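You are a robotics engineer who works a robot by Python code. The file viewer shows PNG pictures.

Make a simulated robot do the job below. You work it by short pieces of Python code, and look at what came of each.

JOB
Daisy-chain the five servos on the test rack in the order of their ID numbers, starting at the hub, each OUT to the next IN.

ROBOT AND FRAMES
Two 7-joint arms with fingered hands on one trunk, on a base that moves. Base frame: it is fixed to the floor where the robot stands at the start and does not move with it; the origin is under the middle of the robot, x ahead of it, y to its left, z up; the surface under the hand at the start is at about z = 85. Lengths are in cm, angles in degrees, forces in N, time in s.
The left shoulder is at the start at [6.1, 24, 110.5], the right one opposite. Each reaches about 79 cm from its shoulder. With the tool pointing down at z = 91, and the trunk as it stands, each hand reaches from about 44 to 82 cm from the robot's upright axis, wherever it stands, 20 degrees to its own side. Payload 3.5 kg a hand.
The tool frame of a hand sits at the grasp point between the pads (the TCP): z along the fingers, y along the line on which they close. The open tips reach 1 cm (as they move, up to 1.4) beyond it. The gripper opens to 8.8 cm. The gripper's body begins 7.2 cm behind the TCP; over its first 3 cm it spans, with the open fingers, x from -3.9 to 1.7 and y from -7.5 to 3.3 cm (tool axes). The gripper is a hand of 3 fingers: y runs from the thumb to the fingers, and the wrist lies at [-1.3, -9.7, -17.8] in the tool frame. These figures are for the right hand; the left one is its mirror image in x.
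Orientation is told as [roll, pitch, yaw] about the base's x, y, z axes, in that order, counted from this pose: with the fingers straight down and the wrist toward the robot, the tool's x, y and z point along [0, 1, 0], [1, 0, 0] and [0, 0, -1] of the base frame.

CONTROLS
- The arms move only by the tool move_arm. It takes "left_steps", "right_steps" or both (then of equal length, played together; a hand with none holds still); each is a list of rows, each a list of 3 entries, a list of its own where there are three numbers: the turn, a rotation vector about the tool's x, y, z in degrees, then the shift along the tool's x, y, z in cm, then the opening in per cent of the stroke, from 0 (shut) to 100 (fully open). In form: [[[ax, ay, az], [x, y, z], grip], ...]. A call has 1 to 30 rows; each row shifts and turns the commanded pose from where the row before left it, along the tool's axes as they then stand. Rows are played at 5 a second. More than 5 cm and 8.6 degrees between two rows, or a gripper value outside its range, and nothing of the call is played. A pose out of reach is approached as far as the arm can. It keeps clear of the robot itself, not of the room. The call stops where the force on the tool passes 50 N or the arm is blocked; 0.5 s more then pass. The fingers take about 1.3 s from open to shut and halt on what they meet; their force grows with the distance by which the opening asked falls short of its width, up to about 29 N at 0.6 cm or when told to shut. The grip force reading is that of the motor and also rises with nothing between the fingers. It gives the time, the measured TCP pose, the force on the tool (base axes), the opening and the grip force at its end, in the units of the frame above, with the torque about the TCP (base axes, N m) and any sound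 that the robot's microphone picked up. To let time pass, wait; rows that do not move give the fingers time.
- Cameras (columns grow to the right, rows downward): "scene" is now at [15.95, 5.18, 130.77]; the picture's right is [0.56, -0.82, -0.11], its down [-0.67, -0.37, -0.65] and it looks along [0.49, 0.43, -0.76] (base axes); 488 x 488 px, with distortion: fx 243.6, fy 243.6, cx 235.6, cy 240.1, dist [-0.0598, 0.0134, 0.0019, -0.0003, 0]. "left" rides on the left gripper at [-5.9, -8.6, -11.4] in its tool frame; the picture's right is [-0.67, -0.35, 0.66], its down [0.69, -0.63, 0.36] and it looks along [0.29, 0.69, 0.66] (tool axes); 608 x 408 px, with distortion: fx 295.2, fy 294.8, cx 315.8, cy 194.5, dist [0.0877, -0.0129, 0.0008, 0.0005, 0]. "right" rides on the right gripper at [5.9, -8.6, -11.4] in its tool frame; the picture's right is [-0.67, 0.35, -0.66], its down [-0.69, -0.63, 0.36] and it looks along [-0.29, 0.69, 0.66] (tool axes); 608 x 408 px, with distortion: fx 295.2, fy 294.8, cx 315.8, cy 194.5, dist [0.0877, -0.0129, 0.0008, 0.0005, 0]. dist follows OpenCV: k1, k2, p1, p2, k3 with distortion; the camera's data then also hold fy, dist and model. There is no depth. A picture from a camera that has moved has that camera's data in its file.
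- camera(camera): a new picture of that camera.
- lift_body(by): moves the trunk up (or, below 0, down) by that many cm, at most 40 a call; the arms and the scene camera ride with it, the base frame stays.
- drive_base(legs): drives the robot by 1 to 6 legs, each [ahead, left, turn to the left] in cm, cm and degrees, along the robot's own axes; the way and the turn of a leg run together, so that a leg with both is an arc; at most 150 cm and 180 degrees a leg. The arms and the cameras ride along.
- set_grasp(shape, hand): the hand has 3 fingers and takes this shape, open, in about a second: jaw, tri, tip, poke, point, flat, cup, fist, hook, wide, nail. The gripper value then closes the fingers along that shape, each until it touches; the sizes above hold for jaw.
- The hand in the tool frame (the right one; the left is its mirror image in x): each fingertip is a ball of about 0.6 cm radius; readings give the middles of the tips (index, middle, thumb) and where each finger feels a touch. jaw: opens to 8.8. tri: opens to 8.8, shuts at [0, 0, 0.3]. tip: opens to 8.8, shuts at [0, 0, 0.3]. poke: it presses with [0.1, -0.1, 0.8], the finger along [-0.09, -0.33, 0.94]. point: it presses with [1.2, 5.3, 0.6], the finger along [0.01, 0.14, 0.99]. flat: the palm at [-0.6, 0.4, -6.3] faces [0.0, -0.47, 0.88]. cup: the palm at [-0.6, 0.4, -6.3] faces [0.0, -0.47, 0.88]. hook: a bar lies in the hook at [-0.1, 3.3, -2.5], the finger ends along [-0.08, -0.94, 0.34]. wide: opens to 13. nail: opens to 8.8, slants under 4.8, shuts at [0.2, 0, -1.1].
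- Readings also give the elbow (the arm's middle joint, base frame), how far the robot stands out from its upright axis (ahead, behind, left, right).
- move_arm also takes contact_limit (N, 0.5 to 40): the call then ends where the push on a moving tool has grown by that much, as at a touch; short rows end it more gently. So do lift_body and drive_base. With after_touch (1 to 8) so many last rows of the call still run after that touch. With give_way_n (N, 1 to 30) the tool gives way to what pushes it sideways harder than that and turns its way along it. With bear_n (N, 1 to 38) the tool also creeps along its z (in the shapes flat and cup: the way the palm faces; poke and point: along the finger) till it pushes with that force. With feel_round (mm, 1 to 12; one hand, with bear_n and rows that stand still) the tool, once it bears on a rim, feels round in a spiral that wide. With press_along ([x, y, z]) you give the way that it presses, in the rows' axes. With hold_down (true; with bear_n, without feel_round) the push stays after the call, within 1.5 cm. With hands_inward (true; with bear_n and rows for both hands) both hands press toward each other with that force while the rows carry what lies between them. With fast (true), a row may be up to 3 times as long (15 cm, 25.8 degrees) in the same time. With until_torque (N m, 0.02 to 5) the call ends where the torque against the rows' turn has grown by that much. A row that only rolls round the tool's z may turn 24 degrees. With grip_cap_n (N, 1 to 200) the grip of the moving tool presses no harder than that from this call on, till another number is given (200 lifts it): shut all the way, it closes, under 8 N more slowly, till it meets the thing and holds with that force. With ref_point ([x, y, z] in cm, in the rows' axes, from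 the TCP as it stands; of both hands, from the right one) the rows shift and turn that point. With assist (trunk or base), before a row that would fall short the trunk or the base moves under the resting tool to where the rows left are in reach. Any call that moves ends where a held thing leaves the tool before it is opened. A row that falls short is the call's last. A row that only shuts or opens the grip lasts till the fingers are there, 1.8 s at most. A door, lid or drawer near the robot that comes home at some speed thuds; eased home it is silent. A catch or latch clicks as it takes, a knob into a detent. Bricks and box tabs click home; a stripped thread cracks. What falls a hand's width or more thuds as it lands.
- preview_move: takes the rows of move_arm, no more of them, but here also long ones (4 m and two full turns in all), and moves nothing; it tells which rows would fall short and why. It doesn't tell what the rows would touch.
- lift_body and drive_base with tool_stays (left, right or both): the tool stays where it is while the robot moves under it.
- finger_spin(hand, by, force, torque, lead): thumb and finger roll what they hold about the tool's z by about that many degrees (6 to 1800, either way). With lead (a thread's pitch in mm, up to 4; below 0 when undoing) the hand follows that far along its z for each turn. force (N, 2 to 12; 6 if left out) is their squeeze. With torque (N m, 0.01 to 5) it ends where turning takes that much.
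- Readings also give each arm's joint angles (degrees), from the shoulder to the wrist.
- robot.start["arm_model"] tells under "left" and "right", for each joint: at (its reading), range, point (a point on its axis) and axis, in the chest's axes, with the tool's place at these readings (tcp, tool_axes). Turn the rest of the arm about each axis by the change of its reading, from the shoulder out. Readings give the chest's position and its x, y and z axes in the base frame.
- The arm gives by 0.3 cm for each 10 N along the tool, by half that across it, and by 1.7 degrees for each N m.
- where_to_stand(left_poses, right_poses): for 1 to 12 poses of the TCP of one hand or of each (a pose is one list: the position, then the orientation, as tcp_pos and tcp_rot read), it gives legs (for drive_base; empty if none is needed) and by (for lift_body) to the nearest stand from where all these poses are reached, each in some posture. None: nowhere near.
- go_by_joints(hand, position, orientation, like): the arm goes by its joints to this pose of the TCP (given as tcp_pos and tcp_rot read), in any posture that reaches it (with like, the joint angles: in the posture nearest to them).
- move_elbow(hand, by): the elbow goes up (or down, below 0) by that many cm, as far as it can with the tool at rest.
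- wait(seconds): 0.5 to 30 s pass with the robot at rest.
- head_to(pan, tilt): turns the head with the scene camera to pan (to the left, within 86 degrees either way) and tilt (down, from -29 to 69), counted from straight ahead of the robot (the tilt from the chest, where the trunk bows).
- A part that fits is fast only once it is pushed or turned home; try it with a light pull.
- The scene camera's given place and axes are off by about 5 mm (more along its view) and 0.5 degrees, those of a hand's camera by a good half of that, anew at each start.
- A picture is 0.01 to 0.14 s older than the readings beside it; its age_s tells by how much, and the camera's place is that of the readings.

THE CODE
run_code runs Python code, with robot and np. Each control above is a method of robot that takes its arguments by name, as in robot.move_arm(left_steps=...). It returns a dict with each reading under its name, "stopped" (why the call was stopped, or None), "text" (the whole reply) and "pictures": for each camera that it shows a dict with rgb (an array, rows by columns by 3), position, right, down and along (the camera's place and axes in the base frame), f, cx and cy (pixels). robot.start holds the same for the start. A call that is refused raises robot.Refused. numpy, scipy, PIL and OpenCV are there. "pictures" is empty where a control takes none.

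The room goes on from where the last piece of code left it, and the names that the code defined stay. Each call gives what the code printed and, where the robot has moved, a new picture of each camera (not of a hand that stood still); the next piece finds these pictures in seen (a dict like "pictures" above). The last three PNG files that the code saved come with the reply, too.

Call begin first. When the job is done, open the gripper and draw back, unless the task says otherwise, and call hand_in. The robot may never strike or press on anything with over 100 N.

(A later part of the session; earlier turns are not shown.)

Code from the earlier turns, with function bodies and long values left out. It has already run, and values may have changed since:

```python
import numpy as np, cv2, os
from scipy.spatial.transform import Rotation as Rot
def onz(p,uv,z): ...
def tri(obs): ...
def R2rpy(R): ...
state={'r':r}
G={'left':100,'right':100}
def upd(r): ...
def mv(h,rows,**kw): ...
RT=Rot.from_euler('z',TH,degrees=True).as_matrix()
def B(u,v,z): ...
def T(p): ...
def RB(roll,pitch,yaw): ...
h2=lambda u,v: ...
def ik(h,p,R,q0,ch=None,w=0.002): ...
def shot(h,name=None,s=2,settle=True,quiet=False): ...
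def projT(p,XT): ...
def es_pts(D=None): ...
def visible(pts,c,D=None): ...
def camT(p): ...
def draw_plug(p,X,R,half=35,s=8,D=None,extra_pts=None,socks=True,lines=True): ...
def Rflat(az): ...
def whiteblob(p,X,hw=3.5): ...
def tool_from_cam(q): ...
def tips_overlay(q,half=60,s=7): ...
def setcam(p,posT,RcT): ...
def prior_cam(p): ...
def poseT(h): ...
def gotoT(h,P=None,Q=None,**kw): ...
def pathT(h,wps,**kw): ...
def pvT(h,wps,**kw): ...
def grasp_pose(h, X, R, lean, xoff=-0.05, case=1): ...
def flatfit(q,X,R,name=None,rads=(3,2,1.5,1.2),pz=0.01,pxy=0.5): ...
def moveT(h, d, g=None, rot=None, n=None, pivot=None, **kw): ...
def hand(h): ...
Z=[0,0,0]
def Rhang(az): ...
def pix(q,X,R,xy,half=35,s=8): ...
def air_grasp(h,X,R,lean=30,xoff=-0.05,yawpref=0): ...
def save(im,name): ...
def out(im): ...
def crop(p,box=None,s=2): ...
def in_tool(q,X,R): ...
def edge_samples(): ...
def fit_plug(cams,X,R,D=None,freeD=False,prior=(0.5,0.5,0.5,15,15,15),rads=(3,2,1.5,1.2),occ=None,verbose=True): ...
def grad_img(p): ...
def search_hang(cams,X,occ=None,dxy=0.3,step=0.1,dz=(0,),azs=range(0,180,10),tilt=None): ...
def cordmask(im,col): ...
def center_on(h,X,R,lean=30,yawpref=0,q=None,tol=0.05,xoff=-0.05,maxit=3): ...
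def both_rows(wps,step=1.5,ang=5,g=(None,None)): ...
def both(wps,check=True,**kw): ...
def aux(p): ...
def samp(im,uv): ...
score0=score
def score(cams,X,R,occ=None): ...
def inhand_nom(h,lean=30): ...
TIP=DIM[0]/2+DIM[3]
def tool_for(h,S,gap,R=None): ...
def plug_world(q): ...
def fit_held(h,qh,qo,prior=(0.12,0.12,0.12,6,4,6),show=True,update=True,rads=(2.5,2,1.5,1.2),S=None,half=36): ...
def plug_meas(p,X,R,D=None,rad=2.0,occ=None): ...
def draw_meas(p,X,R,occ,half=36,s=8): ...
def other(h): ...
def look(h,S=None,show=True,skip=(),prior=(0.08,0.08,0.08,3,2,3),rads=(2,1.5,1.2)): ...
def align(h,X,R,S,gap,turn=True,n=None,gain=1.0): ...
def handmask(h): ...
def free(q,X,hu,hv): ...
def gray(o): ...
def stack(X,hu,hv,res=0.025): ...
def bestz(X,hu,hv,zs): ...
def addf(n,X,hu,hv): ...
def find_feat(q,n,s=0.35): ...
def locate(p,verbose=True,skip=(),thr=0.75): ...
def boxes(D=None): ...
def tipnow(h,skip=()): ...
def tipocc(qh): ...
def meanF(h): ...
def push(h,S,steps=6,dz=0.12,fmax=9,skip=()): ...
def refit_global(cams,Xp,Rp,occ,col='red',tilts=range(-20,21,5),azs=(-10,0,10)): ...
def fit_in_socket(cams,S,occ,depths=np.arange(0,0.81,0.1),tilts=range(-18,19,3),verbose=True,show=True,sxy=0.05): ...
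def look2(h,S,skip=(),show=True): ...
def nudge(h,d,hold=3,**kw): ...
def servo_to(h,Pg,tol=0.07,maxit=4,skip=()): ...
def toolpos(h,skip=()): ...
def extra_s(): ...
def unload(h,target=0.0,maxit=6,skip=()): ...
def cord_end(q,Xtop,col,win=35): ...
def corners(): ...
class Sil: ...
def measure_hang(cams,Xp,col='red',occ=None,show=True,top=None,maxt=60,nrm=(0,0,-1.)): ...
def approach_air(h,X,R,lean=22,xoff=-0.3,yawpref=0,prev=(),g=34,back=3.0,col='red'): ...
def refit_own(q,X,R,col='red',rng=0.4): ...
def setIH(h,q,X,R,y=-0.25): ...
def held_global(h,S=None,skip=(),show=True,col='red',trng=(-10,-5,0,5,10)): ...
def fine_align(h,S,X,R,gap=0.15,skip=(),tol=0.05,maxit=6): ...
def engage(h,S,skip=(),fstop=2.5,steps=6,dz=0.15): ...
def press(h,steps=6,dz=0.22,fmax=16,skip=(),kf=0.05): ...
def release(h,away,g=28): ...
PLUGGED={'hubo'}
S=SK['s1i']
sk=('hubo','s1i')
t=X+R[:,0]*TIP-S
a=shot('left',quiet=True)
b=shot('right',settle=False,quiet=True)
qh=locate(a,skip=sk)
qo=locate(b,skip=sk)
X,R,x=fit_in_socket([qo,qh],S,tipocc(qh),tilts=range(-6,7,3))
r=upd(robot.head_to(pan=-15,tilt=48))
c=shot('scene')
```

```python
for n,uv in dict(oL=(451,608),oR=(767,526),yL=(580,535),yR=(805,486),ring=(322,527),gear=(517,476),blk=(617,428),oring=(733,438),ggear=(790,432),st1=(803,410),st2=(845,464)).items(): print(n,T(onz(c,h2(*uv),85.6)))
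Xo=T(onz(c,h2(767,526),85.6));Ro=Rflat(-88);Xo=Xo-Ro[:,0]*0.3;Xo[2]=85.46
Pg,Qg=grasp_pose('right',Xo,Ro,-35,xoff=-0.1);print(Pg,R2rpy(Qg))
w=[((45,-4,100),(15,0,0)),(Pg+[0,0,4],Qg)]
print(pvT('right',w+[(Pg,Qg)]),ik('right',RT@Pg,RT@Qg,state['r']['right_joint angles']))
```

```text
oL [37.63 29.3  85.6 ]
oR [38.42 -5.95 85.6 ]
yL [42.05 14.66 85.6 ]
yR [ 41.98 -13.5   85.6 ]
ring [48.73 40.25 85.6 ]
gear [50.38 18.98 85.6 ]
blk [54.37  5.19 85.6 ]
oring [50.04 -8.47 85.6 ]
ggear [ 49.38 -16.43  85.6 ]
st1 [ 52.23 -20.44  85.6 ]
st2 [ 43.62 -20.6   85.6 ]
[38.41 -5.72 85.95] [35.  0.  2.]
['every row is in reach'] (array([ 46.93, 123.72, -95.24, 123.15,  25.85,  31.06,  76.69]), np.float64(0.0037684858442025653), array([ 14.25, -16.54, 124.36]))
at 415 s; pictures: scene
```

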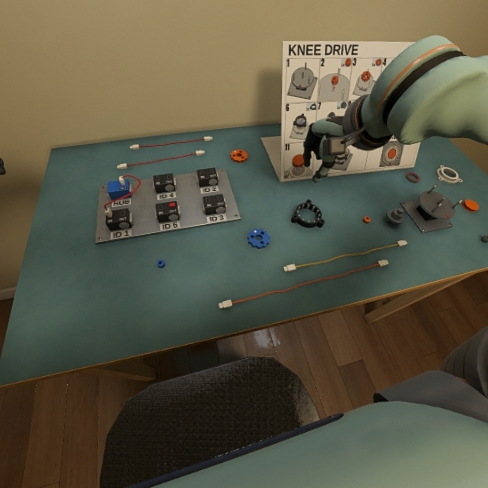

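```python
r=pathT('right',w[:1],g=30,step=2,ang=5);print(r['right_joint angles'],T(r['right_elbow']))
r=pathT('right',w[1:],g=30,step=2,ang=5);print(r['right_joint angles'],T(r['right_elbow']))
def find_flat(q,X,R,hw=3.0):
    b=whiteblob(q,X,hw);print('blob',b)
    X0=np.r_[b,85.46]-R[:,0]*0.25;az0=np.degrees(np.arctan2(R[1,0],R[0,0]));oc=tipocc(q)
    sil=Sil(q,X0-R[:,0]*0.7,R[:,0]);res=[]
    for du in np.arange(-0.6,0.61,0.1):
        for dv in np.arange(-0.6,0.61,0.1):
            for az in range(-15,16,5):
                X1=X0+[du,dv,0];R1=Rflat(az0+az);res.append((sil(X1,R1),X1,R1))
    res.sort(key=lambda t:-t[0]);_,X1,R1=max([(4*s+score0([q],X1,R1,oc),X1,R1) for s,X1,R1 in res[:40]],key=lambda t:t[0])
    X1,R1,_=fit_plug([q],X1,R1,prior=(0.2,0.2,0.01,0.2,0.2,6),rads=(2,1.5,1.2),occ=oc);return X1,R1
q=locate(shot('right',quiet=True));Xo,Ro=find_flat(q,Xo,Ro);out(draw_plug(q,Xo,Ro))
```

```text
right pos [43.16, 12.82, 100.21] rot [15.0, -0.2, 21.6] F [0.2, 0.0, 0.0] M [0.0, -0.01, 0.04] op 2.65 gf 0.0 stop None ["right joints allow a turn about the tool's z of: [80.0, -70.0]"]
[82.4, 135.2, -82.7, 134.4, 119.4, -39.1, 29.9] [  7.48 -15.2  124.65]
right pos [38.07, 8.59, 89.85] rot [35.0, 0.2, 23.5] F [-0.3, -0.9, 0.1] M [0.0, 0.05, 0.0] op 2.65 gf 0.0 stop None ["right joints allow a turn about the tool's z of: [150.0, -30.0]"]
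[105.6, 140.7, -131.0, 123.6, 152.2, -37.6, -21.1] [  4.22 -15.64 118.14]
nothing seen
blob [40.99 -4.89]
plug [40.38 -5.14 85.46] nose [-0.16 -0.99  0.  ] wide [ 0.99 -0.16  0.  ] n [10] medres 0.15 sd [0.03 0.05 0.01 0.2  0.2  2.41]
at 420 s; pictures: scene, right, p0062.png
```

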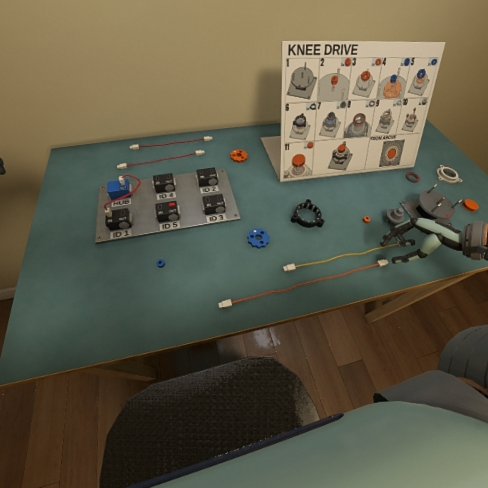

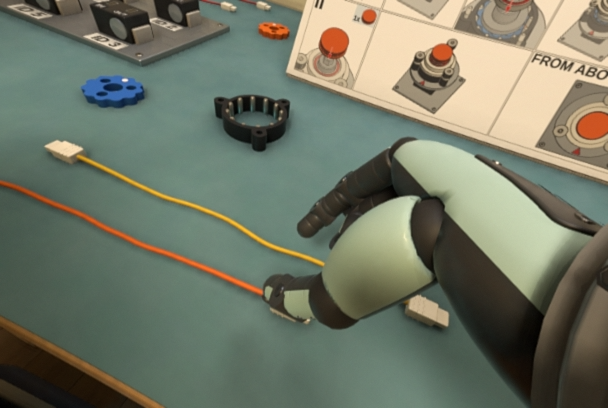

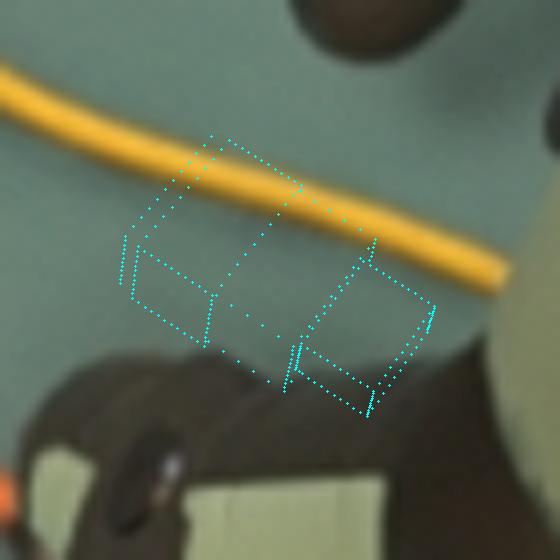

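```python
r=moveT('right',[0,-4,0],n=4);hand('right')
Xo=np.array([38.4,-5.7,85.46]);Ro=Rflat(-88)
q=locate(shot('right',quiet=True));Xo,Ro=find_flat(q,Xo,Ro,hw=2.2);out(draw_plug(q,Xo,Ro))
```

```text
right T [38.65 -9.98 89.95] rpy [35.1  0.2  1.9] F [-0.19  0.07  0.1 ] M [-0.02 -0.   -0.02] op 2.65 gf 0.0 tips [[0.06, 1.95, 0.3], [0.02, -2.07, 0.23]] stop None []
nothing seen
blob [37.89 -6.42]
plug [37.9  -6.16 85.46] nose [ 0.02 -1.   -0.  ] wide [1.   0.02 0.  ] n [60] medres 0.15 sd [0.01 0.01 0.01 0.2  0.2  0.62]
at 421 s; pictures: scene, right, p0063.png
```

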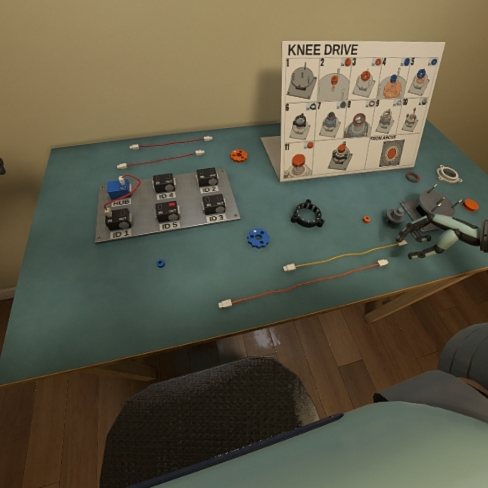

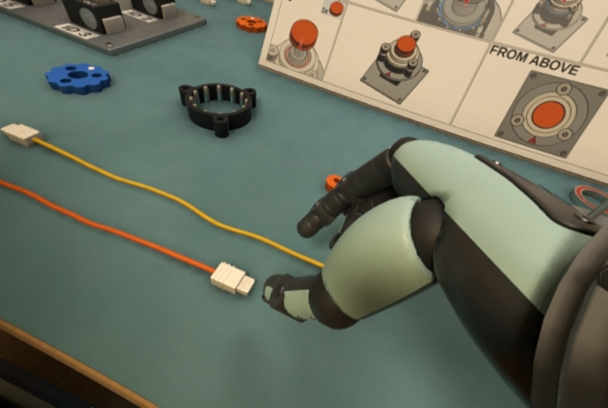

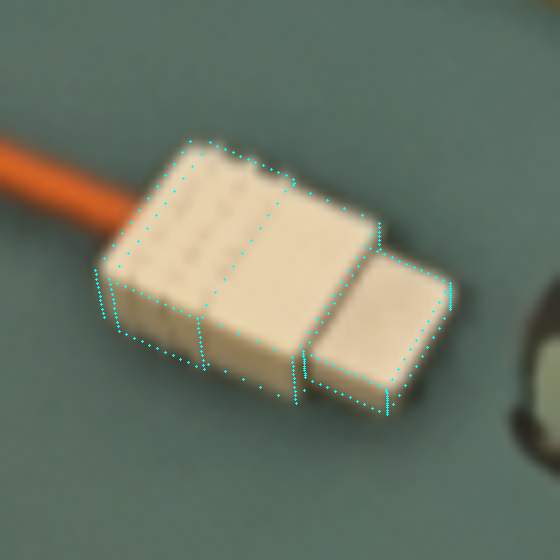

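```python
def table_pick(h,X,R,lean,q,xoff=-0.1,case=1,cap=7):
    Pg,Qg=grasp_pose(h,X,R,lean,xoff=xoff,case=case);Pc,Qc=tool_from_cam(q)
    d=Pg+[0,0,1.3]-Pc;rv=np.degrees(Rot.from_matrix(Qg@Qc.T).as_rotvec())
    moveT(h,d,rot=rv,n=max(3,int(np.linalg.norm(d)/1.2)+1,int(np.linalg.norm(rv)/5)+1))
    q=locate(shot(h,quiet=True),False);Pc,Qc=tool_from_cam(q);d=Pg+[0,0,0.45]-Pc;print('to go',d)
    moveT(h,d,n=3)
    q=locate(shot(h,quiet=True),False);X2,R2,_=fit_plug([q],X,R,prior=(0.12,0.12,0.01,0.2,0.2,3),rads=(2.5,2,1.5),occ=tipocc(q))
    Pg,Qg=grasp_pose(h,X2,R2,lean,xoff=xoff,case=case);d=Pg-tool_from_cam(q)[0];print('to go',d)
    im=draw_plug(q,X2,R2,half=45)
    r=moveT(h,[d[0],d[1],0],n=1)
    for k in range(7):
        r=nudge(h,[0,0,-0.25 if k==0 else -0.12],hold=2)
        if meanF(h)[2]>2.0: break
    r=mv(h,[[Z,Z,0]]*4,grip_cap_n=cap);hand(h)
    if r['stopped']: r=mv(h,[[Z,Z,0]]*4,grip_cap_n=cap);hand(h)
    q2=locate(shot(h,quiet=True),False);out(np.hstack([im,draw_plug(q2,X2,R2,half=45)]))
table_pick('right',Xo,Ro,-35,q)
```

```text
to go [ 0.14 -0.05 -0.9 ]
plug [37.81 -6.1  85.46] nose [ 0.02 -1.    0.  ] wide [1.   0.02 0.  ] n [39] medres 0.18 sd [0.01 0.01 0.01 0.2  0.2  0.85] 
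to go [-0.18  0.   -0.29]
nudge [ 0.    0.   -0.25] F [-0.16 -0.08  0.19] gf 0.0 op 2.65 touch [None, None, [-0.55, -2.27, 1.04]] []
nudge [ 0.    0.   -0.12] F [-0.22 -0.12  4.23] gf 0.0 op 2.62 touch [[-0.4, 1.92, 0.95], None, [-0.41, -2.25, 0.85]] []
right T [37.96 -6.09 85.99] rpy [34.7 -0.1  1.4] F [1.28 0.25 4.  ] M [0.03 0.01 0.  ] op 0.15 gf 6.5 tips [[0.13, 0.6, 0.38], [0.08, -1.47, 0.26]] stop None ['left_mean force: [0.3, -0.05, -0.02]', 'right_mean force: [0.28, -0.14, 4.7]', 'right_touch: [[0.05, 0.19, 0.41], -, [-0.01, -1.11, 0.5]]']
at 429 s; pictures: scene, right, p0064.png
```

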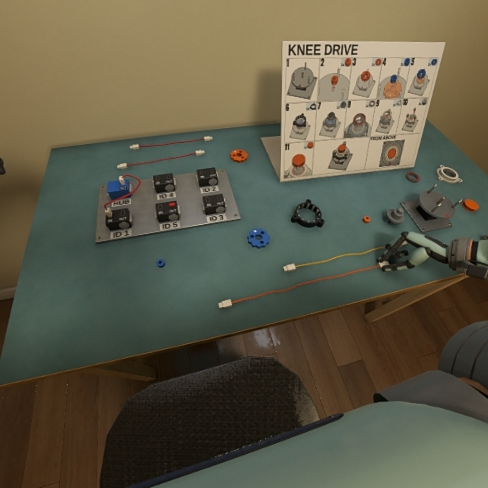

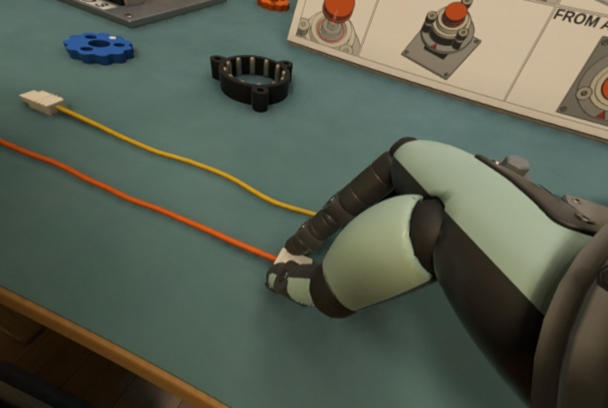

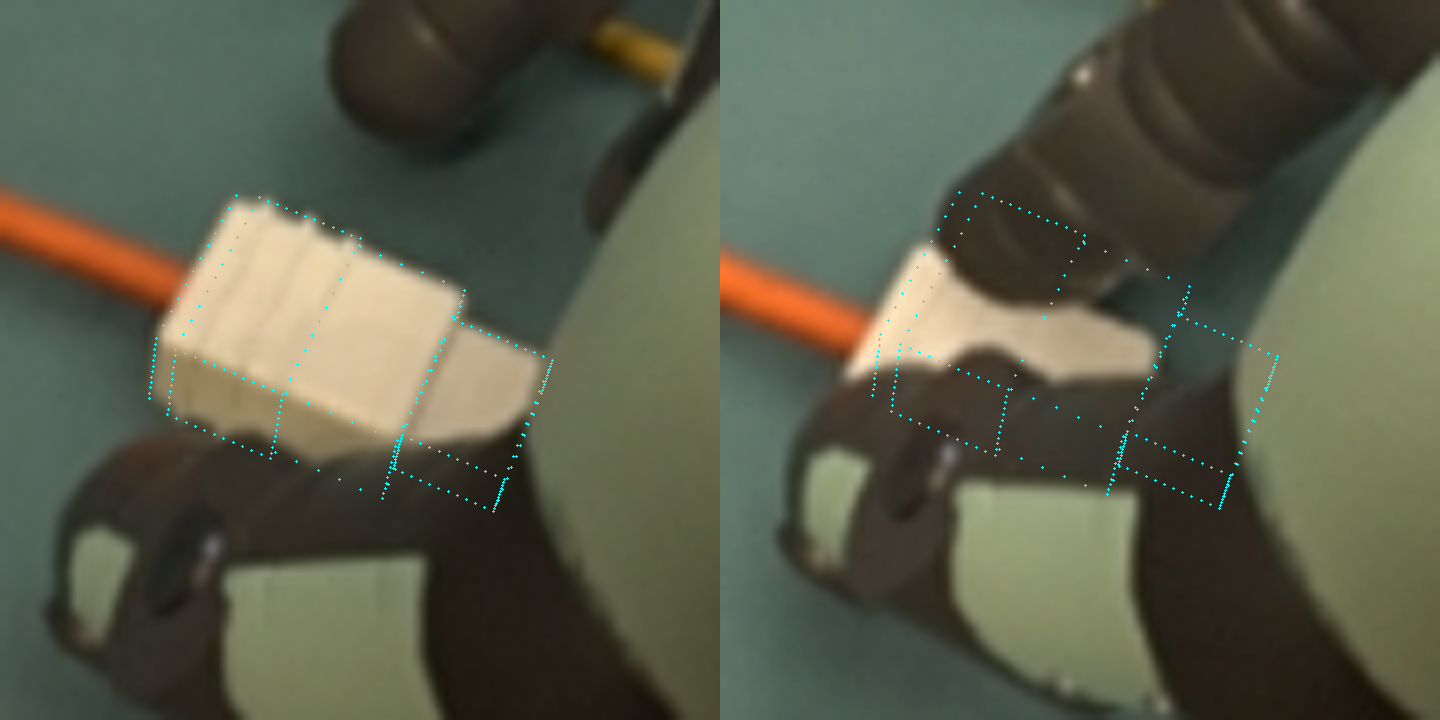

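```python
r=moveT('right',[0,0.3,1.5],n=4);hand('right')
r=moveT('right',[0.5,1.5,4],n=4);hand('right')
w=[((41,2,100),(30,0,15)),((44,10,110),(25,0,30)),((48,20,120),(20,0,30)),((54,28,128),(15,0,15))]
for k in range(1,5): print(k,pvT('right',w[:k],step=4,ang=8))
q0=np.array(state['r']['right_joint angles'])
for P,e in w: print(ik('right',B(*P),RB(*e),np.array([80,90,-50,120,100,-80,80])))
print(q0)
```

```text
right T [37.77 -5.94 87.22] rpy [34.7 -0.1  1.4] F [0.31 1.06 0.  ] M [0.01 0.02 0.02] op 0.01 gf 4.8 tips [[0.22, -0.14, 0.25], [-0.14, -0.61, 0.18]] stop stopped in row 4 (right hand): the held thing left the tool; the commanded pose is now the measured one ['stopped in row 4 (right hand): the held thing left the tool; the commanded pose is now the measured one']
right T [38.41 -4.34 91.24] rpy [34.7 -0.1  1.4] F [-1.01  0.72  0.6 ] M [-0.05  0.01  0.01] op 0.01 gf 6.7 tips [[0.15, 0.11, 0.26], [-0.1, -0.49, 0.31]] stop None []
1 ['every row is in reach']
2 ['every row is in reach']
3 ['every row is in reach']
4 ['every row is in reach']
(array([ 105.89,  136.38, -105.17,  135.68,  141.9 ,  -49.27,   10.4 ]), np.float64(0.0032957575608231937), array([  6.62, -16.57, 119.45]))
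(array([ 91.23, 118.78, -64.32, 131.16, 152.84, -61.39,  25.42]), np.float64(0.002558934200052428), array([ 15.54, -17.33, 123.19]))
(array([ 96.96,  84.61, -39.6 , 117.95, 141.9 , -90.59,  71.13]), np.float64(0.0008410015216187421), array([ 31.97, -13.48, 122.15]))
(array([ 123.72,   62.59,  -56.99,   96.05,  135.02, -106.21,   93.87]), np.float64(0.0016934577637726551), array([ 38.16,  -3.12, 129.56]))
[ 101.2  141.7 -125.8  128.7  150.   -34.7  -17.8]
at 432 s; pictures: scene, right
```

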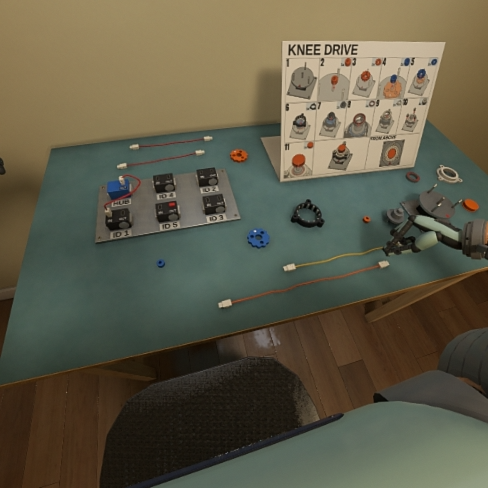

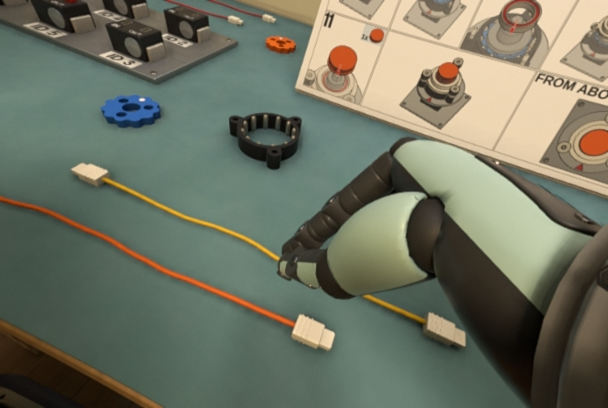

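```python
r=upd(robot.set_grasp(shape='nail',hand='right'));G['right']=100;hand('right')
w=[((38,-9,91),(0,0,1))];print(pvT('right',w))
r=pathT('right',w,g=25,step=2,ang=5);print(r['right_joint angles'],T(r['right_elbow']))
r=mv('right',[[Z,Z,25]]*3);hand('right');print(r['right_fingertips'])
q=locate(shot('right',quiet=True));out(crop(q))
```

```text
right T [38.4  -4.36 91.22] rpy [34.7 -0.1  1.4] F [-0.28 -0.43  0.  ] M [-0.01 -0.02 -0.02] op 7.91 gf 0.1 tips [[-0.02, 4.51, 0.23], [-0.06, -4.69, 0.21]] stop None []
['every row is in reach']
right pos [38.55, 5.6, 91.12] rot [0.3, 0.1, 22.3] F [0.8, 0.0, -0.1] M [-0.02, -0.03, -0.01] op 2.26 gf 0.1 stop None ["right joints allow a turn about the tool's z of: [0.0, 0.0]"]
[65.8, 140.9, -94.9, 141.8, 68.7, -17.5, 44.0] [  6.   -12.64 127.34]
right T [37.96 -8.91 91.13] rpy [0.3 0.1 0.8] F [ 0.87 -0.24  0.6 ] M [ 0.01 -0.   -0.01] op 2.21 gf 0.2 tips [[0.25, 1.66, -0.93], [0.23, -1.82, -1.24]] stop None ['left_mean force: [-0.01, -0.32, 0.02]', 'right_mean force: [-0.15, 0.12, 0.05]']
[[0.25, 1.66, -0.93], [-0.76, -0.32, -4.05], [0.23, -1.82, -1.24]]
nothing seen
at 438 s; pictures: scene, right, p0065.png
```

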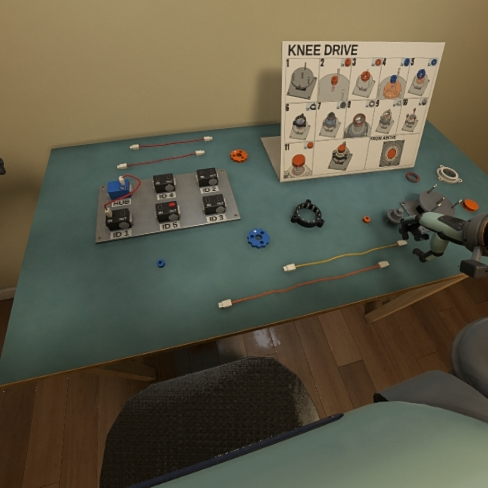

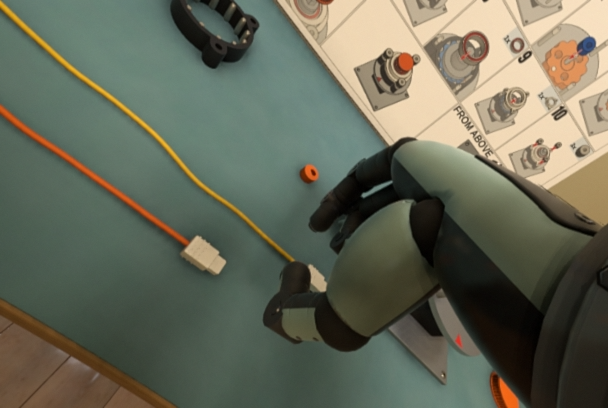

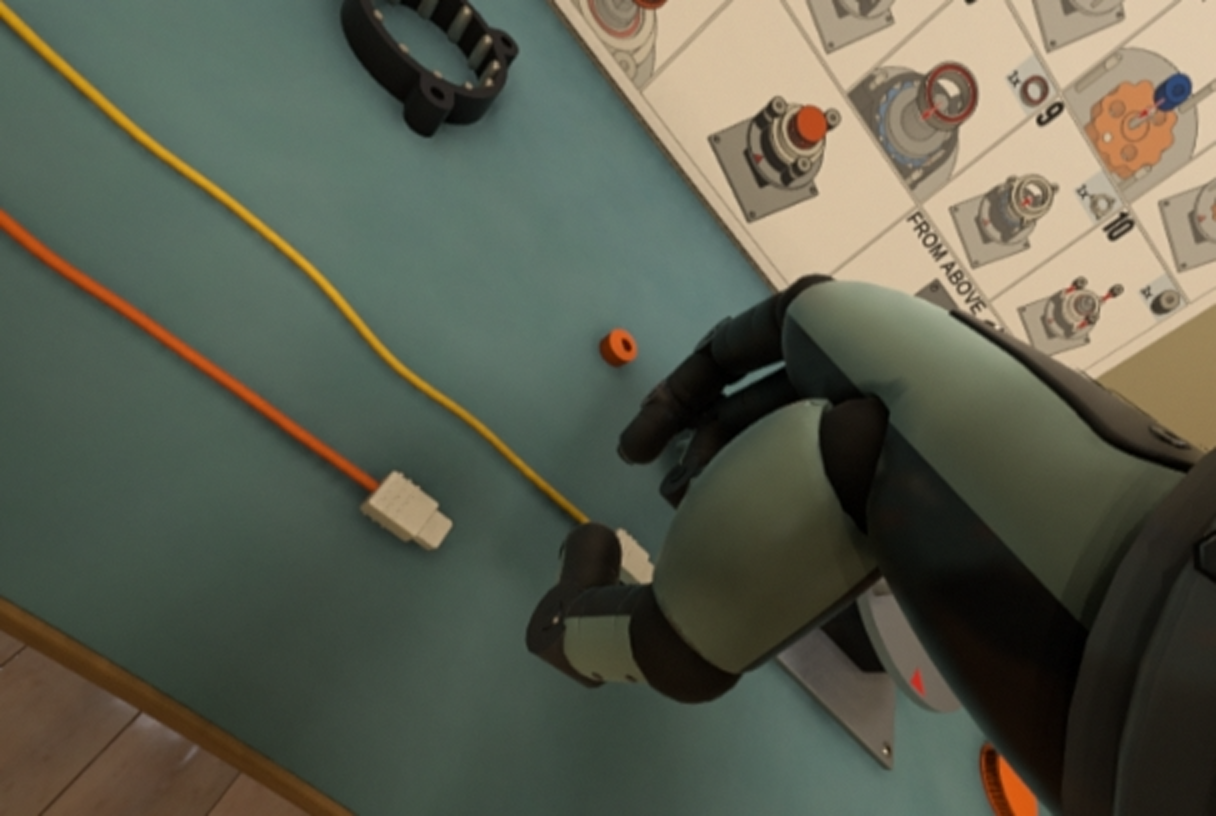

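```python
def nail_pick(h,X,R,q,xoff=-0.05,yawpref=0):
    tips=np.array(state['r'][h+'_fingertips']);mid=np.array([0.22 if h=='right' else -0.22,-0.12,0])
    w=R[:,1].copy();w[2]=0;w/=np.linalg.norm(w)
    if w@[np.cos(np.radians(yawpref)),np.sin(np.radians(yawpref)),0]<0: w=-w
    z=np.array([0,0,-1.]);Qg=np.c_[np.cross(w,z),w,z]
    def tgt(X,zt): P=X+R[:,0]*xoff-Qg@mid;P[2]=zt;return P
    Pc,Qc=tool_from_cam(q);d=tgt(X,86.3)-Pc;rv=np.degrees(Rot.from_matrix(Qg@Qc.T).as_rotvec())
    r=moveT(h,d,rot=rv,n=max(3,int(np.linalg.norm(d)/1.2)+1,int(np.linalg.norm(rv)/5)+1))
    if 'out of reach' in r['text']: hand(h);return False
    q=locate(shot(h,quiet=True),False);d=tgt(X,85.1)-tool_from_cam(q)[0];print('to go',d);r=moveT(h,d,n=3)
    if 'out of reach' in r['text']: hand(h);return False
    q=locate(shot(h,quiet=True),False);X2,R2,_=fit_plug([q],X,R,prior=(0.12,0.12,0.01,0.2,0.2,3),rads=(2.5,2,1.5),occ=tipocc(q))
    d=tgt(X2,85.1)-tool_from_cam(q)[0];print('to go',d);im=draw_plug(q,X2,R2,half=45)
    moveT(h,[d[0],d[1],-0.2],n=2)
    r=mv(h,[[Z,Z,G[h]]]*8,bear_n=3);hand(h)
    r=mv(h,[[Z,Z,0]]*4,bear_n=3,grip_cap_n=5);hand(h)
    q2=locate(shot(h,quiet=True),False)
    r=moveT(h,[0,0,2.4],n=3);hand(h)
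    q3=locate(shot(h,quiet=True),False)
    P,Q=tool_from_cam(q3);out(np.hstack([im,draw_plug(q2,X2,R2,half=45,lines=False),draw_plug(q3,P+Q@[0,0,-1],R2,half=45,lines=False)]))
    return state['r'][h+'_opening']>0.15 and bool(state['r'].get(h+'_touch'))
Xo,Ro=find_flat(q,Xo,Ro,hw=2.2)
print(pvT('right',[(np.r_[Xo[:2]+[0.1,-0.2],86.3],None),(np.r_[Xo[:2]+[0.1,-0.2],84.5],None)]))
print(nail_pick('right',Xo,Ro,q))
```

```text
blob [37.39 -6.28]
plug [37.39 -5.97 85.46] nose [ 0.03 -1.    0.  ] wide [1.   0.03 0.  ] n [53] medres 0.17 sd [0.01 0.01 0.01 0.2  0.2  0.68] 
['every row is in reach']
to go [ 0.05  0.19 -1.32]
plug [37.36 -5.96 85.46] nose [ 0.03 -1.    0.  ] wide [1.   0.03 0.  ] n [44] medres 0.17 sd [0.02 0.01 0.01 0.2  0.2  0.72] 
to go [-0.03 -0.14  0.26]
right T [37.45 -6.09 84.58] rpy [-0.3 -0.3  2.1] F [-0.29 -1.28  3.3 ] M [ 0.03 -0.03  0.01] op 2.19 gf 0.0 tips [[0.16, 1.81, -1.12], [0.23, -1.82, -1.24]] stop None ['left_mean force: [0.13, 0.16, -0.05]', 'right_mean force: [0.11, -0.24, 2.34]', 'right_touch: [[0.56, 1.33, -0.43], -, -]']
right T [37.45 -6.1  84.43] rpy [-0.3 -0.2  2.1] F [ 0.48 -0.41  2.1 ] M [ 0.01  0.01 -0.06] op 0.93 gf 4.7 tips [[0.35, 0.86, -1.12], [0.19, -1.32, -1.18]] stop None ['left_mean force: [-0.05, -0.02, 0.09]', 'right_mean force: [0.62, -0.28, 2.14]', 'right_touch: [[0.34, 0.68, -0.81], -, [0.21, -0.83, -1.17]]']
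right T [37.55 -6.06 86.75] rpy [-0.2 -0.1  2.1] F [-0.94 -0.49  0.5 ] M [0. 0. 0.] op 0.85 gf 5.6 tips [[0.34, 0.86, -1.04], [0.16, -1.15, -1.23]] stop None ['right_touch: [[0.23, 0.52, -1.05], -, [0.19, -0.7, -1.17]]']
True
at 448 s; pictures: scene, right
```

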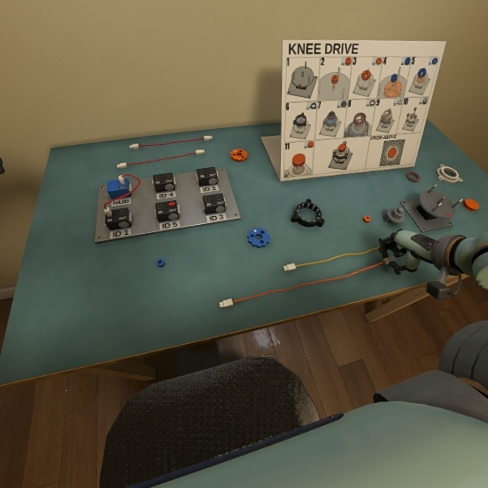

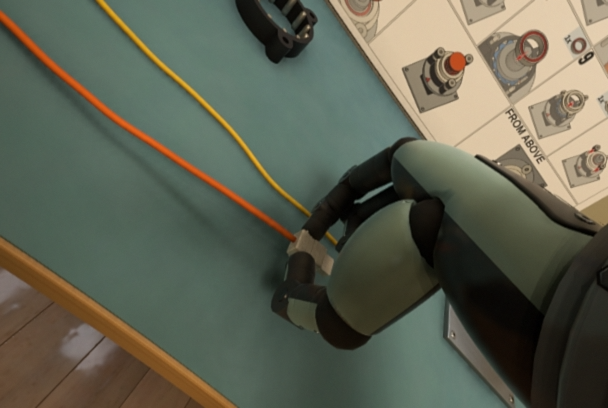

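```python
import inspect
print(hand('right'),hand('left'),G)
```

```text
right T [37.54 -6.05 86.86] rpy [ 0.  -0.2  2.2] F [ 0.41 -0.05 -0.5 ] M [-0.04 -0.03 -0.02] op 0.85 gf 5.0 tips [[0.34, 0.86, -1.04], [0.16, -1.15, -1.23]] stop None ['left_mean force: [-0.11, -0.13, -0.28]', 'right_mean force: [-0.17, -0.43, -0.17]', 'right_touch: [[0.14, 0.54, -0.96], -, [0.18, -0.74, -1.09]]']
left T [ 58.27  59.62 104.09] rpy [-0.1  0.  -0.1] F [-0.71  0.39 -0.3 ] M [ 0.   -0.02 -0.03] op 2.27 gf 0.0 tips [[0.0, 1.84, 0.41], [-0.06, -1.95, 0.29]] stop None ['left_mean force: [-0.11, -0.13, -0.28]', 'right_mean force: [-0.17, -0.43, -0.17]', 'right_touch: [[0.14, 0.54, -0.96], -, [0.18, -0.74, -1.09]]']
None None {'left': 28.0, 'right': 0.0}
at 448 s; pictures: none, as the robot has not moved
```

```python
a=robot.camera(camera='scene')['pictures']['scene'];b=robot.camera(camera='right')['pictures']['right'];c=robot.camera(camera='left')['pictures']['left']
out(np.hstack([cv2.resize(a['rgb'],(816,816)),np.vstack([c['rgb'],b['rgb']])]))
```

```text
at 448 s; pictures: p0067.png
```

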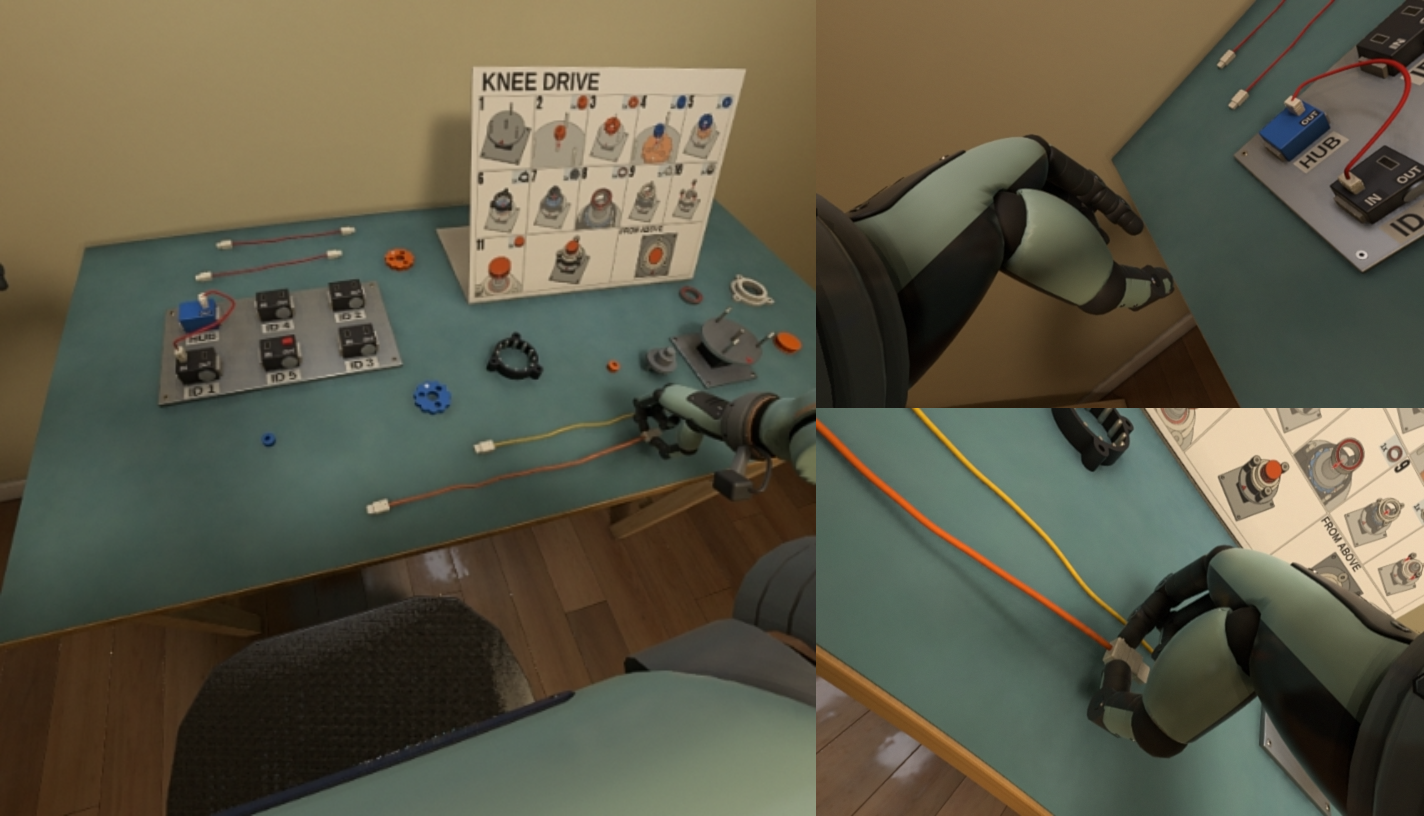

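```python
W1=[((39,-2,94),(15,0,8)),((41,4,101),(30,0,15)),((42,13,111),(25,0,30)),((43,23,120),(20,0,35)),((46,28,127),(15,0,30))]
print(pvT('right',W1))
W2=[((39,-2,94),(15,0,8)),((41,4,101),(30,0,15)),((44,13,111),(25,0,30)),((46,24,120),(20,0,30)),((50,30,127),(15,0,20))]
print(pvT('right',W2))
```

```text
['every row is in reach']
['every row is in reach']
at 448 s; pictures: scene
```

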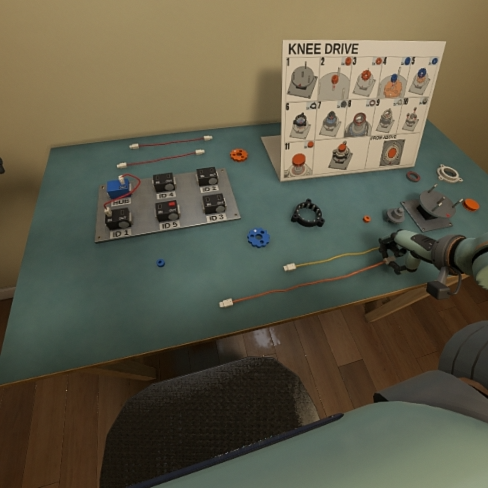

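```python
r=pathT('right',W1[:3],step=1.8,ang=5,quiet=True);hand('right')
```

```text
right T [ 41.95  13.14 110.76] rpy [24.9  0.2 29.8] F [-0.3   0.87  0.5 ] M [-0.01 -0.03  0.  ] op 0.79 gf 5.4 tips [[0.24, 0.82, -1.13], [0.16, -1.15, -1.23]] stop None ['right_touch: [[0.3, 0.4, -1.08], -, [0.23, -0.73, -1.21]]']
at 452 s; pictures: scene, right
```

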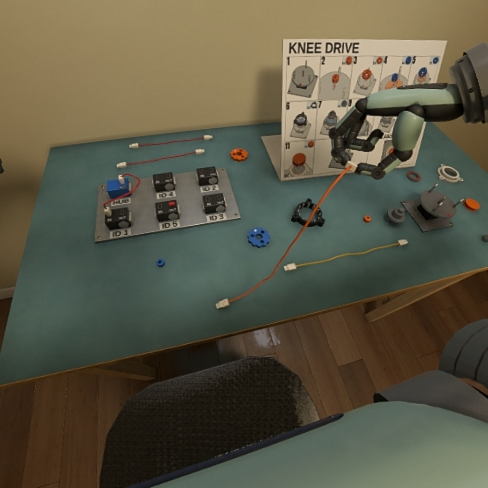

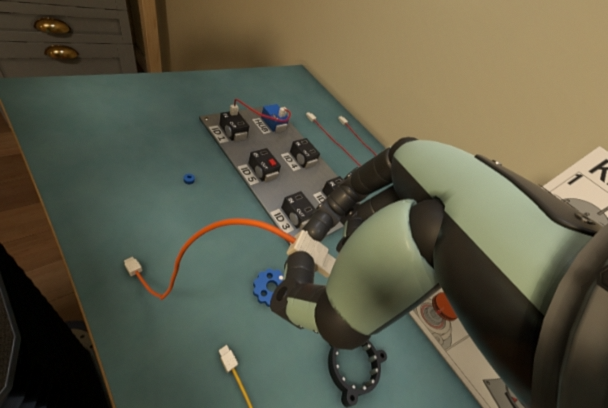

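```python
W3=[((43,23,120),(20,0,35)),((46,28,127),(15,0,30)),((52,36,129),(15,0,25))]
print(pvT('right',W3))
r=pathT('right',W3,step=1.0,ang=4,quiet=True);hand('right')
upd(robot.head_to(pan=10,tilt=36));upd(robot.wait(seconds=4))
```

```text
['every row is in reach']
right T [ 52.07  35.94 128.88] rpy [14.8  0.3 25.1] F [-0.41  0.05  0.  ] M [-0.02 -0.03  0.03] op 0.76 gf 5.3 tips [[0.24, 0.82, -1.13], [0.09, -1.19, -1.24]] stop None ['right_touch: [[0.15, 0.43, -1.03], -, [0.1, -0.86, -1.05]]']
at 466 s; pictures: scene, right
```

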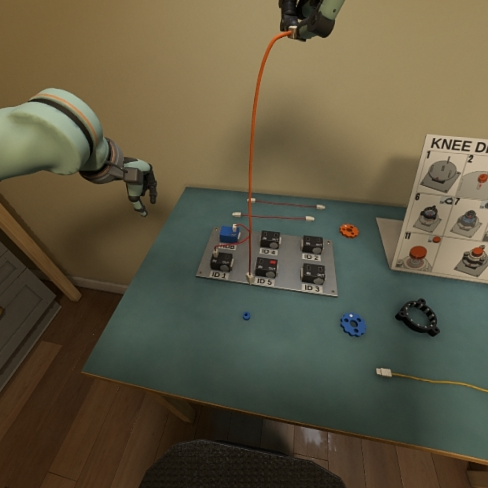

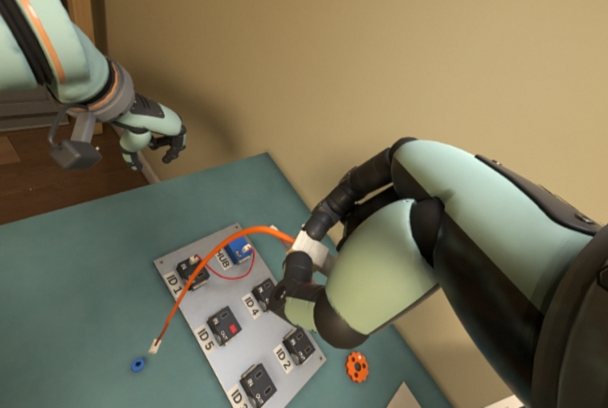

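```python
ps=shot('scene',quiet=True);pr=shot('right',settle=False,quiet=True)
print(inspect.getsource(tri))
X,e=tri([(ps,(250,278)),(pr,(155,347))]);Xp=T(X);print(Xp,e)
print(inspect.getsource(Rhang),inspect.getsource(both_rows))
```

```text
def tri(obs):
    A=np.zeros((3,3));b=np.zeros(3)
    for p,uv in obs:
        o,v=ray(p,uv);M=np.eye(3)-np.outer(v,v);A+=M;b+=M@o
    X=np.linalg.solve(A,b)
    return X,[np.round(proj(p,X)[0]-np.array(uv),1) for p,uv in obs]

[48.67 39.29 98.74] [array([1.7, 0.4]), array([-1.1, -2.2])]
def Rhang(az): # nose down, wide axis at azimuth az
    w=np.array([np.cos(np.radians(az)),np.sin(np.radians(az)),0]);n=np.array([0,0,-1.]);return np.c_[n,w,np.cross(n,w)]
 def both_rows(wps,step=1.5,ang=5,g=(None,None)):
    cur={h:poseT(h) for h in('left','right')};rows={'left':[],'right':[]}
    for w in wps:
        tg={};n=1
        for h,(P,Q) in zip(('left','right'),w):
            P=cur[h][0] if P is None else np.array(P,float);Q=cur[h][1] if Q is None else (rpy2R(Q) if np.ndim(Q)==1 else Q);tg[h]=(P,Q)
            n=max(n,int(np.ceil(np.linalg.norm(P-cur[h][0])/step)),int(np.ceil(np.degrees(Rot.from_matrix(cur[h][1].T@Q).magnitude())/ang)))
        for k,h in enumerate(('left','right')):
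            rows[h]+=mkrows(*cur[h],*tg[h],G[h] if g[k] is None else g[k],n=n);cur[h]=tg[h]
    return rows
at 466 s; pictures: scene
```

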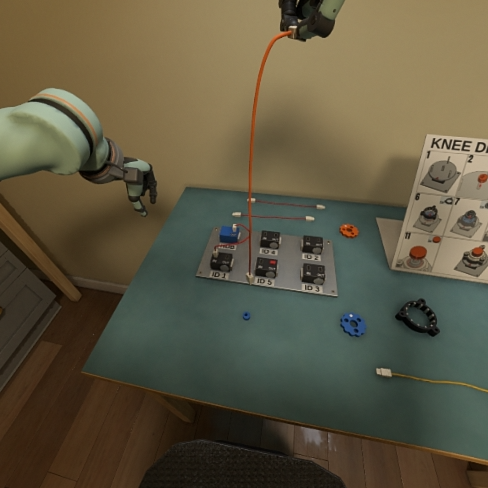

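```python
Xp=Xp+np.array([9,5,-1.5])
r=both([((Xp+[-0.5,11,4],(-25,0,-25)),((61.07,40.94,127.4),(15,0,25)))],step=0.8,ang=3)
upd(robot.wait(seconds=6))
q1=locate(shot('left',quiet=True));ps=shot('scene',settle=False,quiet=True)
print(projT(q1,Xp),projT(ps,Xp))
```

```text
left [ 57.11  55.34 101.35] [-24.8  -0.2 -24.8] op 2.27 gf 0.0 elbow [ 29.29  85.27 116.77] None
right [ 61.05  40.9  127.45] [15.1 -0.2 25. ] op 0.73 gf 4.8 elbow [ 39.85   8.89 133.4 ] [[0.15, 0.46, -1.14], None, [0.2, -0.82, -1.07]]
located 212 13 rms 0.04 d [ 0.1   0.01 -0.08] [-0.04 -0.05  0.02]
[[433.77 160.53]] [[232.96 242.21]]
at 476 s; pictures: scene, right, left
```

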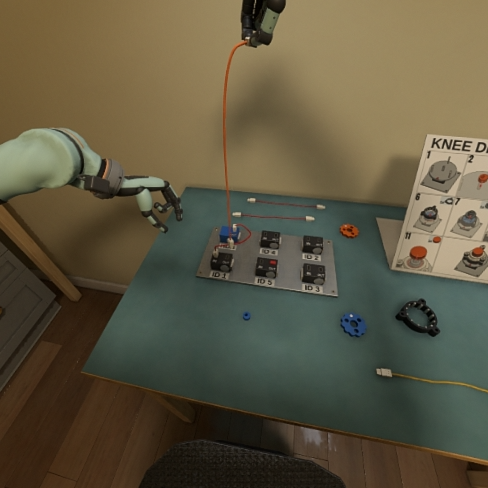

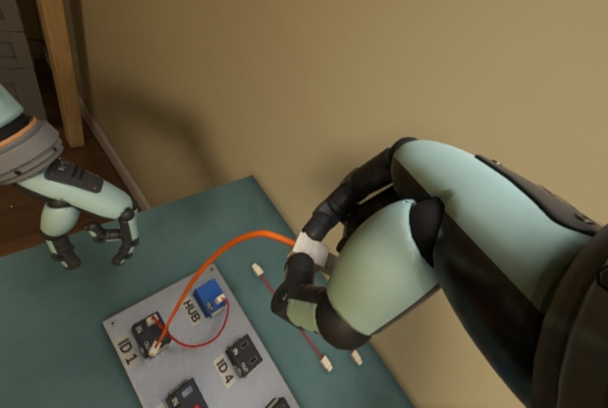

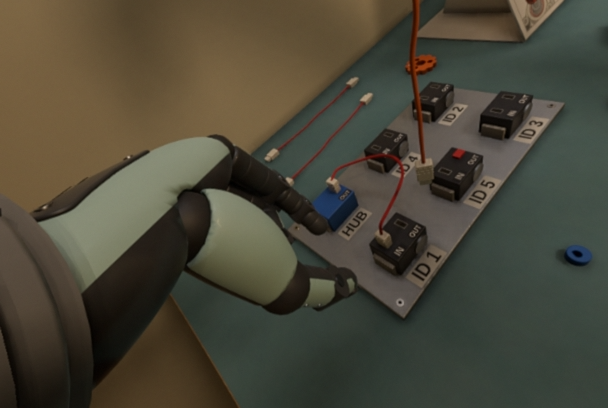

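```python
X,e=tri([(q1,(424,170)),(ps,(231,241))]);Xp=T(X);print(Xp,e)
for k in range(6):
    q=shot('left',quiet=True);print(cord_end(locate(q,False),Xp+[0,0,0.8],'orange'))
```

```text
[58.2  44.88 96.73] [array([-1.1, -1.7]), array([-0.3,  0.7])]
[423.  160.5]
[423.  160.5]
[423.  160.5]
[423.  160.5]
[423.  160.5]
[423.  160.5]
at 479 s; pictures: scene
```

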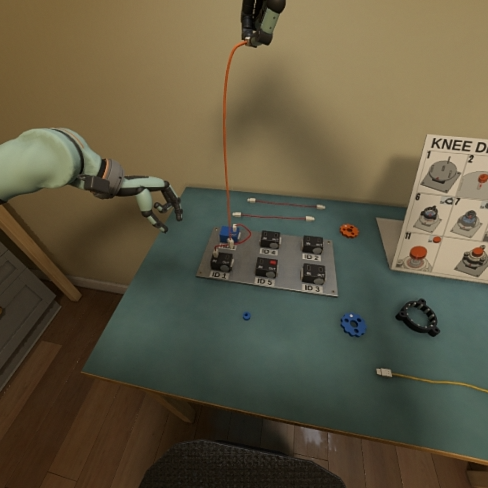

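```python
print(pvT('left',[(Xp+[0,5,0.5],(-20,0,15))]))
pathT('left',[(Xp+[0,5,0.5],(-20,0,15))],step=2,ang=6,quiet=True,g=34)
q2=locate(shot('left',quiet=True))
X,R=measure_hang([q1,q2],Xp,col='orange')
```

```text
['every row is in reach']
located 220 17 rms 0.02 d [-0.01  0.04  0.  ] [ 0.04 -0.   -0.04]
cord end [58.42 44.55 97.23] [array([-0.7, -0.6]), array([0.4, 1.4])]
scores [13.74 13.73 13.52 13.51 13.13 12.55]
plug [58.47 44.52 96.18] nose [-0.1  -0.02 -1.  ] wide [ 0.81  0.58 -0.09] n [35, 31] medres 0.18 sd [0.02 0.01 0.03 0.54 0.62 1.11] 
az 35.5 tilt 5.6 sil [0.96, 0.49]
at 481 s; pictures: scene, left, p0068.png
```

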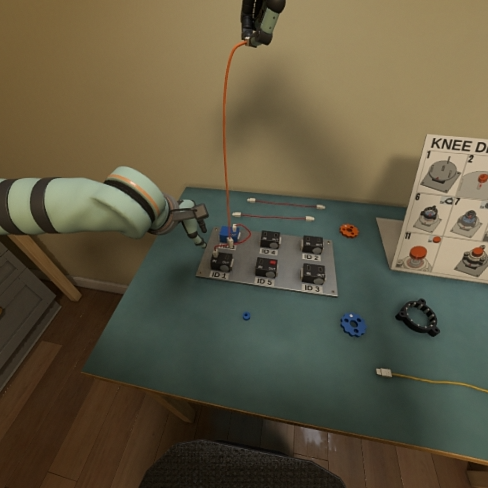

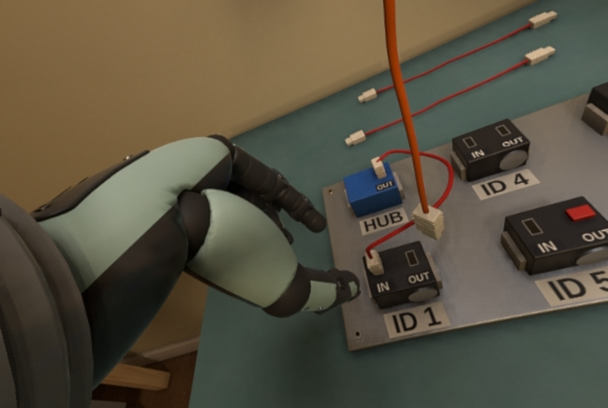

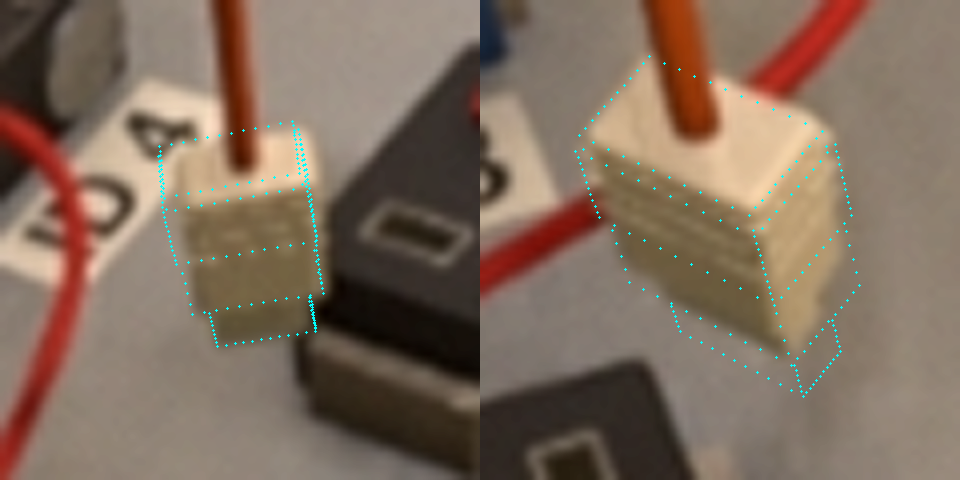

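```python
Xp=X.copy()
print(pvT('left',[(Xp+[0,5,-1],(-35,0,-10))]))
pathT('left',[(Xp+[0,5,-1],(-35,0,-10))],step=2,ang=6,quiet=True)
upd(robot.wait(seconds=2));q3=locate(shot('left',quiet=True))
Pg,Qg,ap=air_grasp('left',X,R,lean=26,xoff=-0.3,yawpref=0);print(Pg,R2rpy(Qg),pvT('left',[(Pg-ap*3.5,Qg),(Pg,Qg)]))
pathT('left',[(Pg-ap*3.5,Qg)],step=2,ang=6,quiet=True)
upd(robot.wait(seconds=2));q4=locate(shot('left',quiet=True))
X,R=measure_hang([q2,q3,q4],Xp,col='orange',maxt=32)
```

```text
['every row is in reach']
located 221 14 rms 0.04 d [-0.02 -0.06  0.06] [-0.02  0.01  0.  ]
[58.44 44.65 96.77] [-23.79   5.14  35.52] ['every row is in reach']
located 222 16 rms 0.06 d [0.03 0.04 0.02] [ 0.02 -0.02 -0.01]
cord end [58.87 44.48 96.85] [array([-6.4,  0.6]), array([ 3., -0.]), array([ 3.4, -0.2])]
scores [17.13 16.65 16.47 16.41 16.07 15.9 ]
plug [58.75 44.61 96.16] nose [ 0.03  0.08 -1.  ] wide [0.75 0.65 0.08] n [25, 25, 32] medres 0.21 sd [0.01 0.01 0.02 0.43 0.55 1.67] 
az 41.1 tilt 4.9 sil [0.43, 0.91, 0.5]
at 490 s; pictures: scene, left, p0069.png
```

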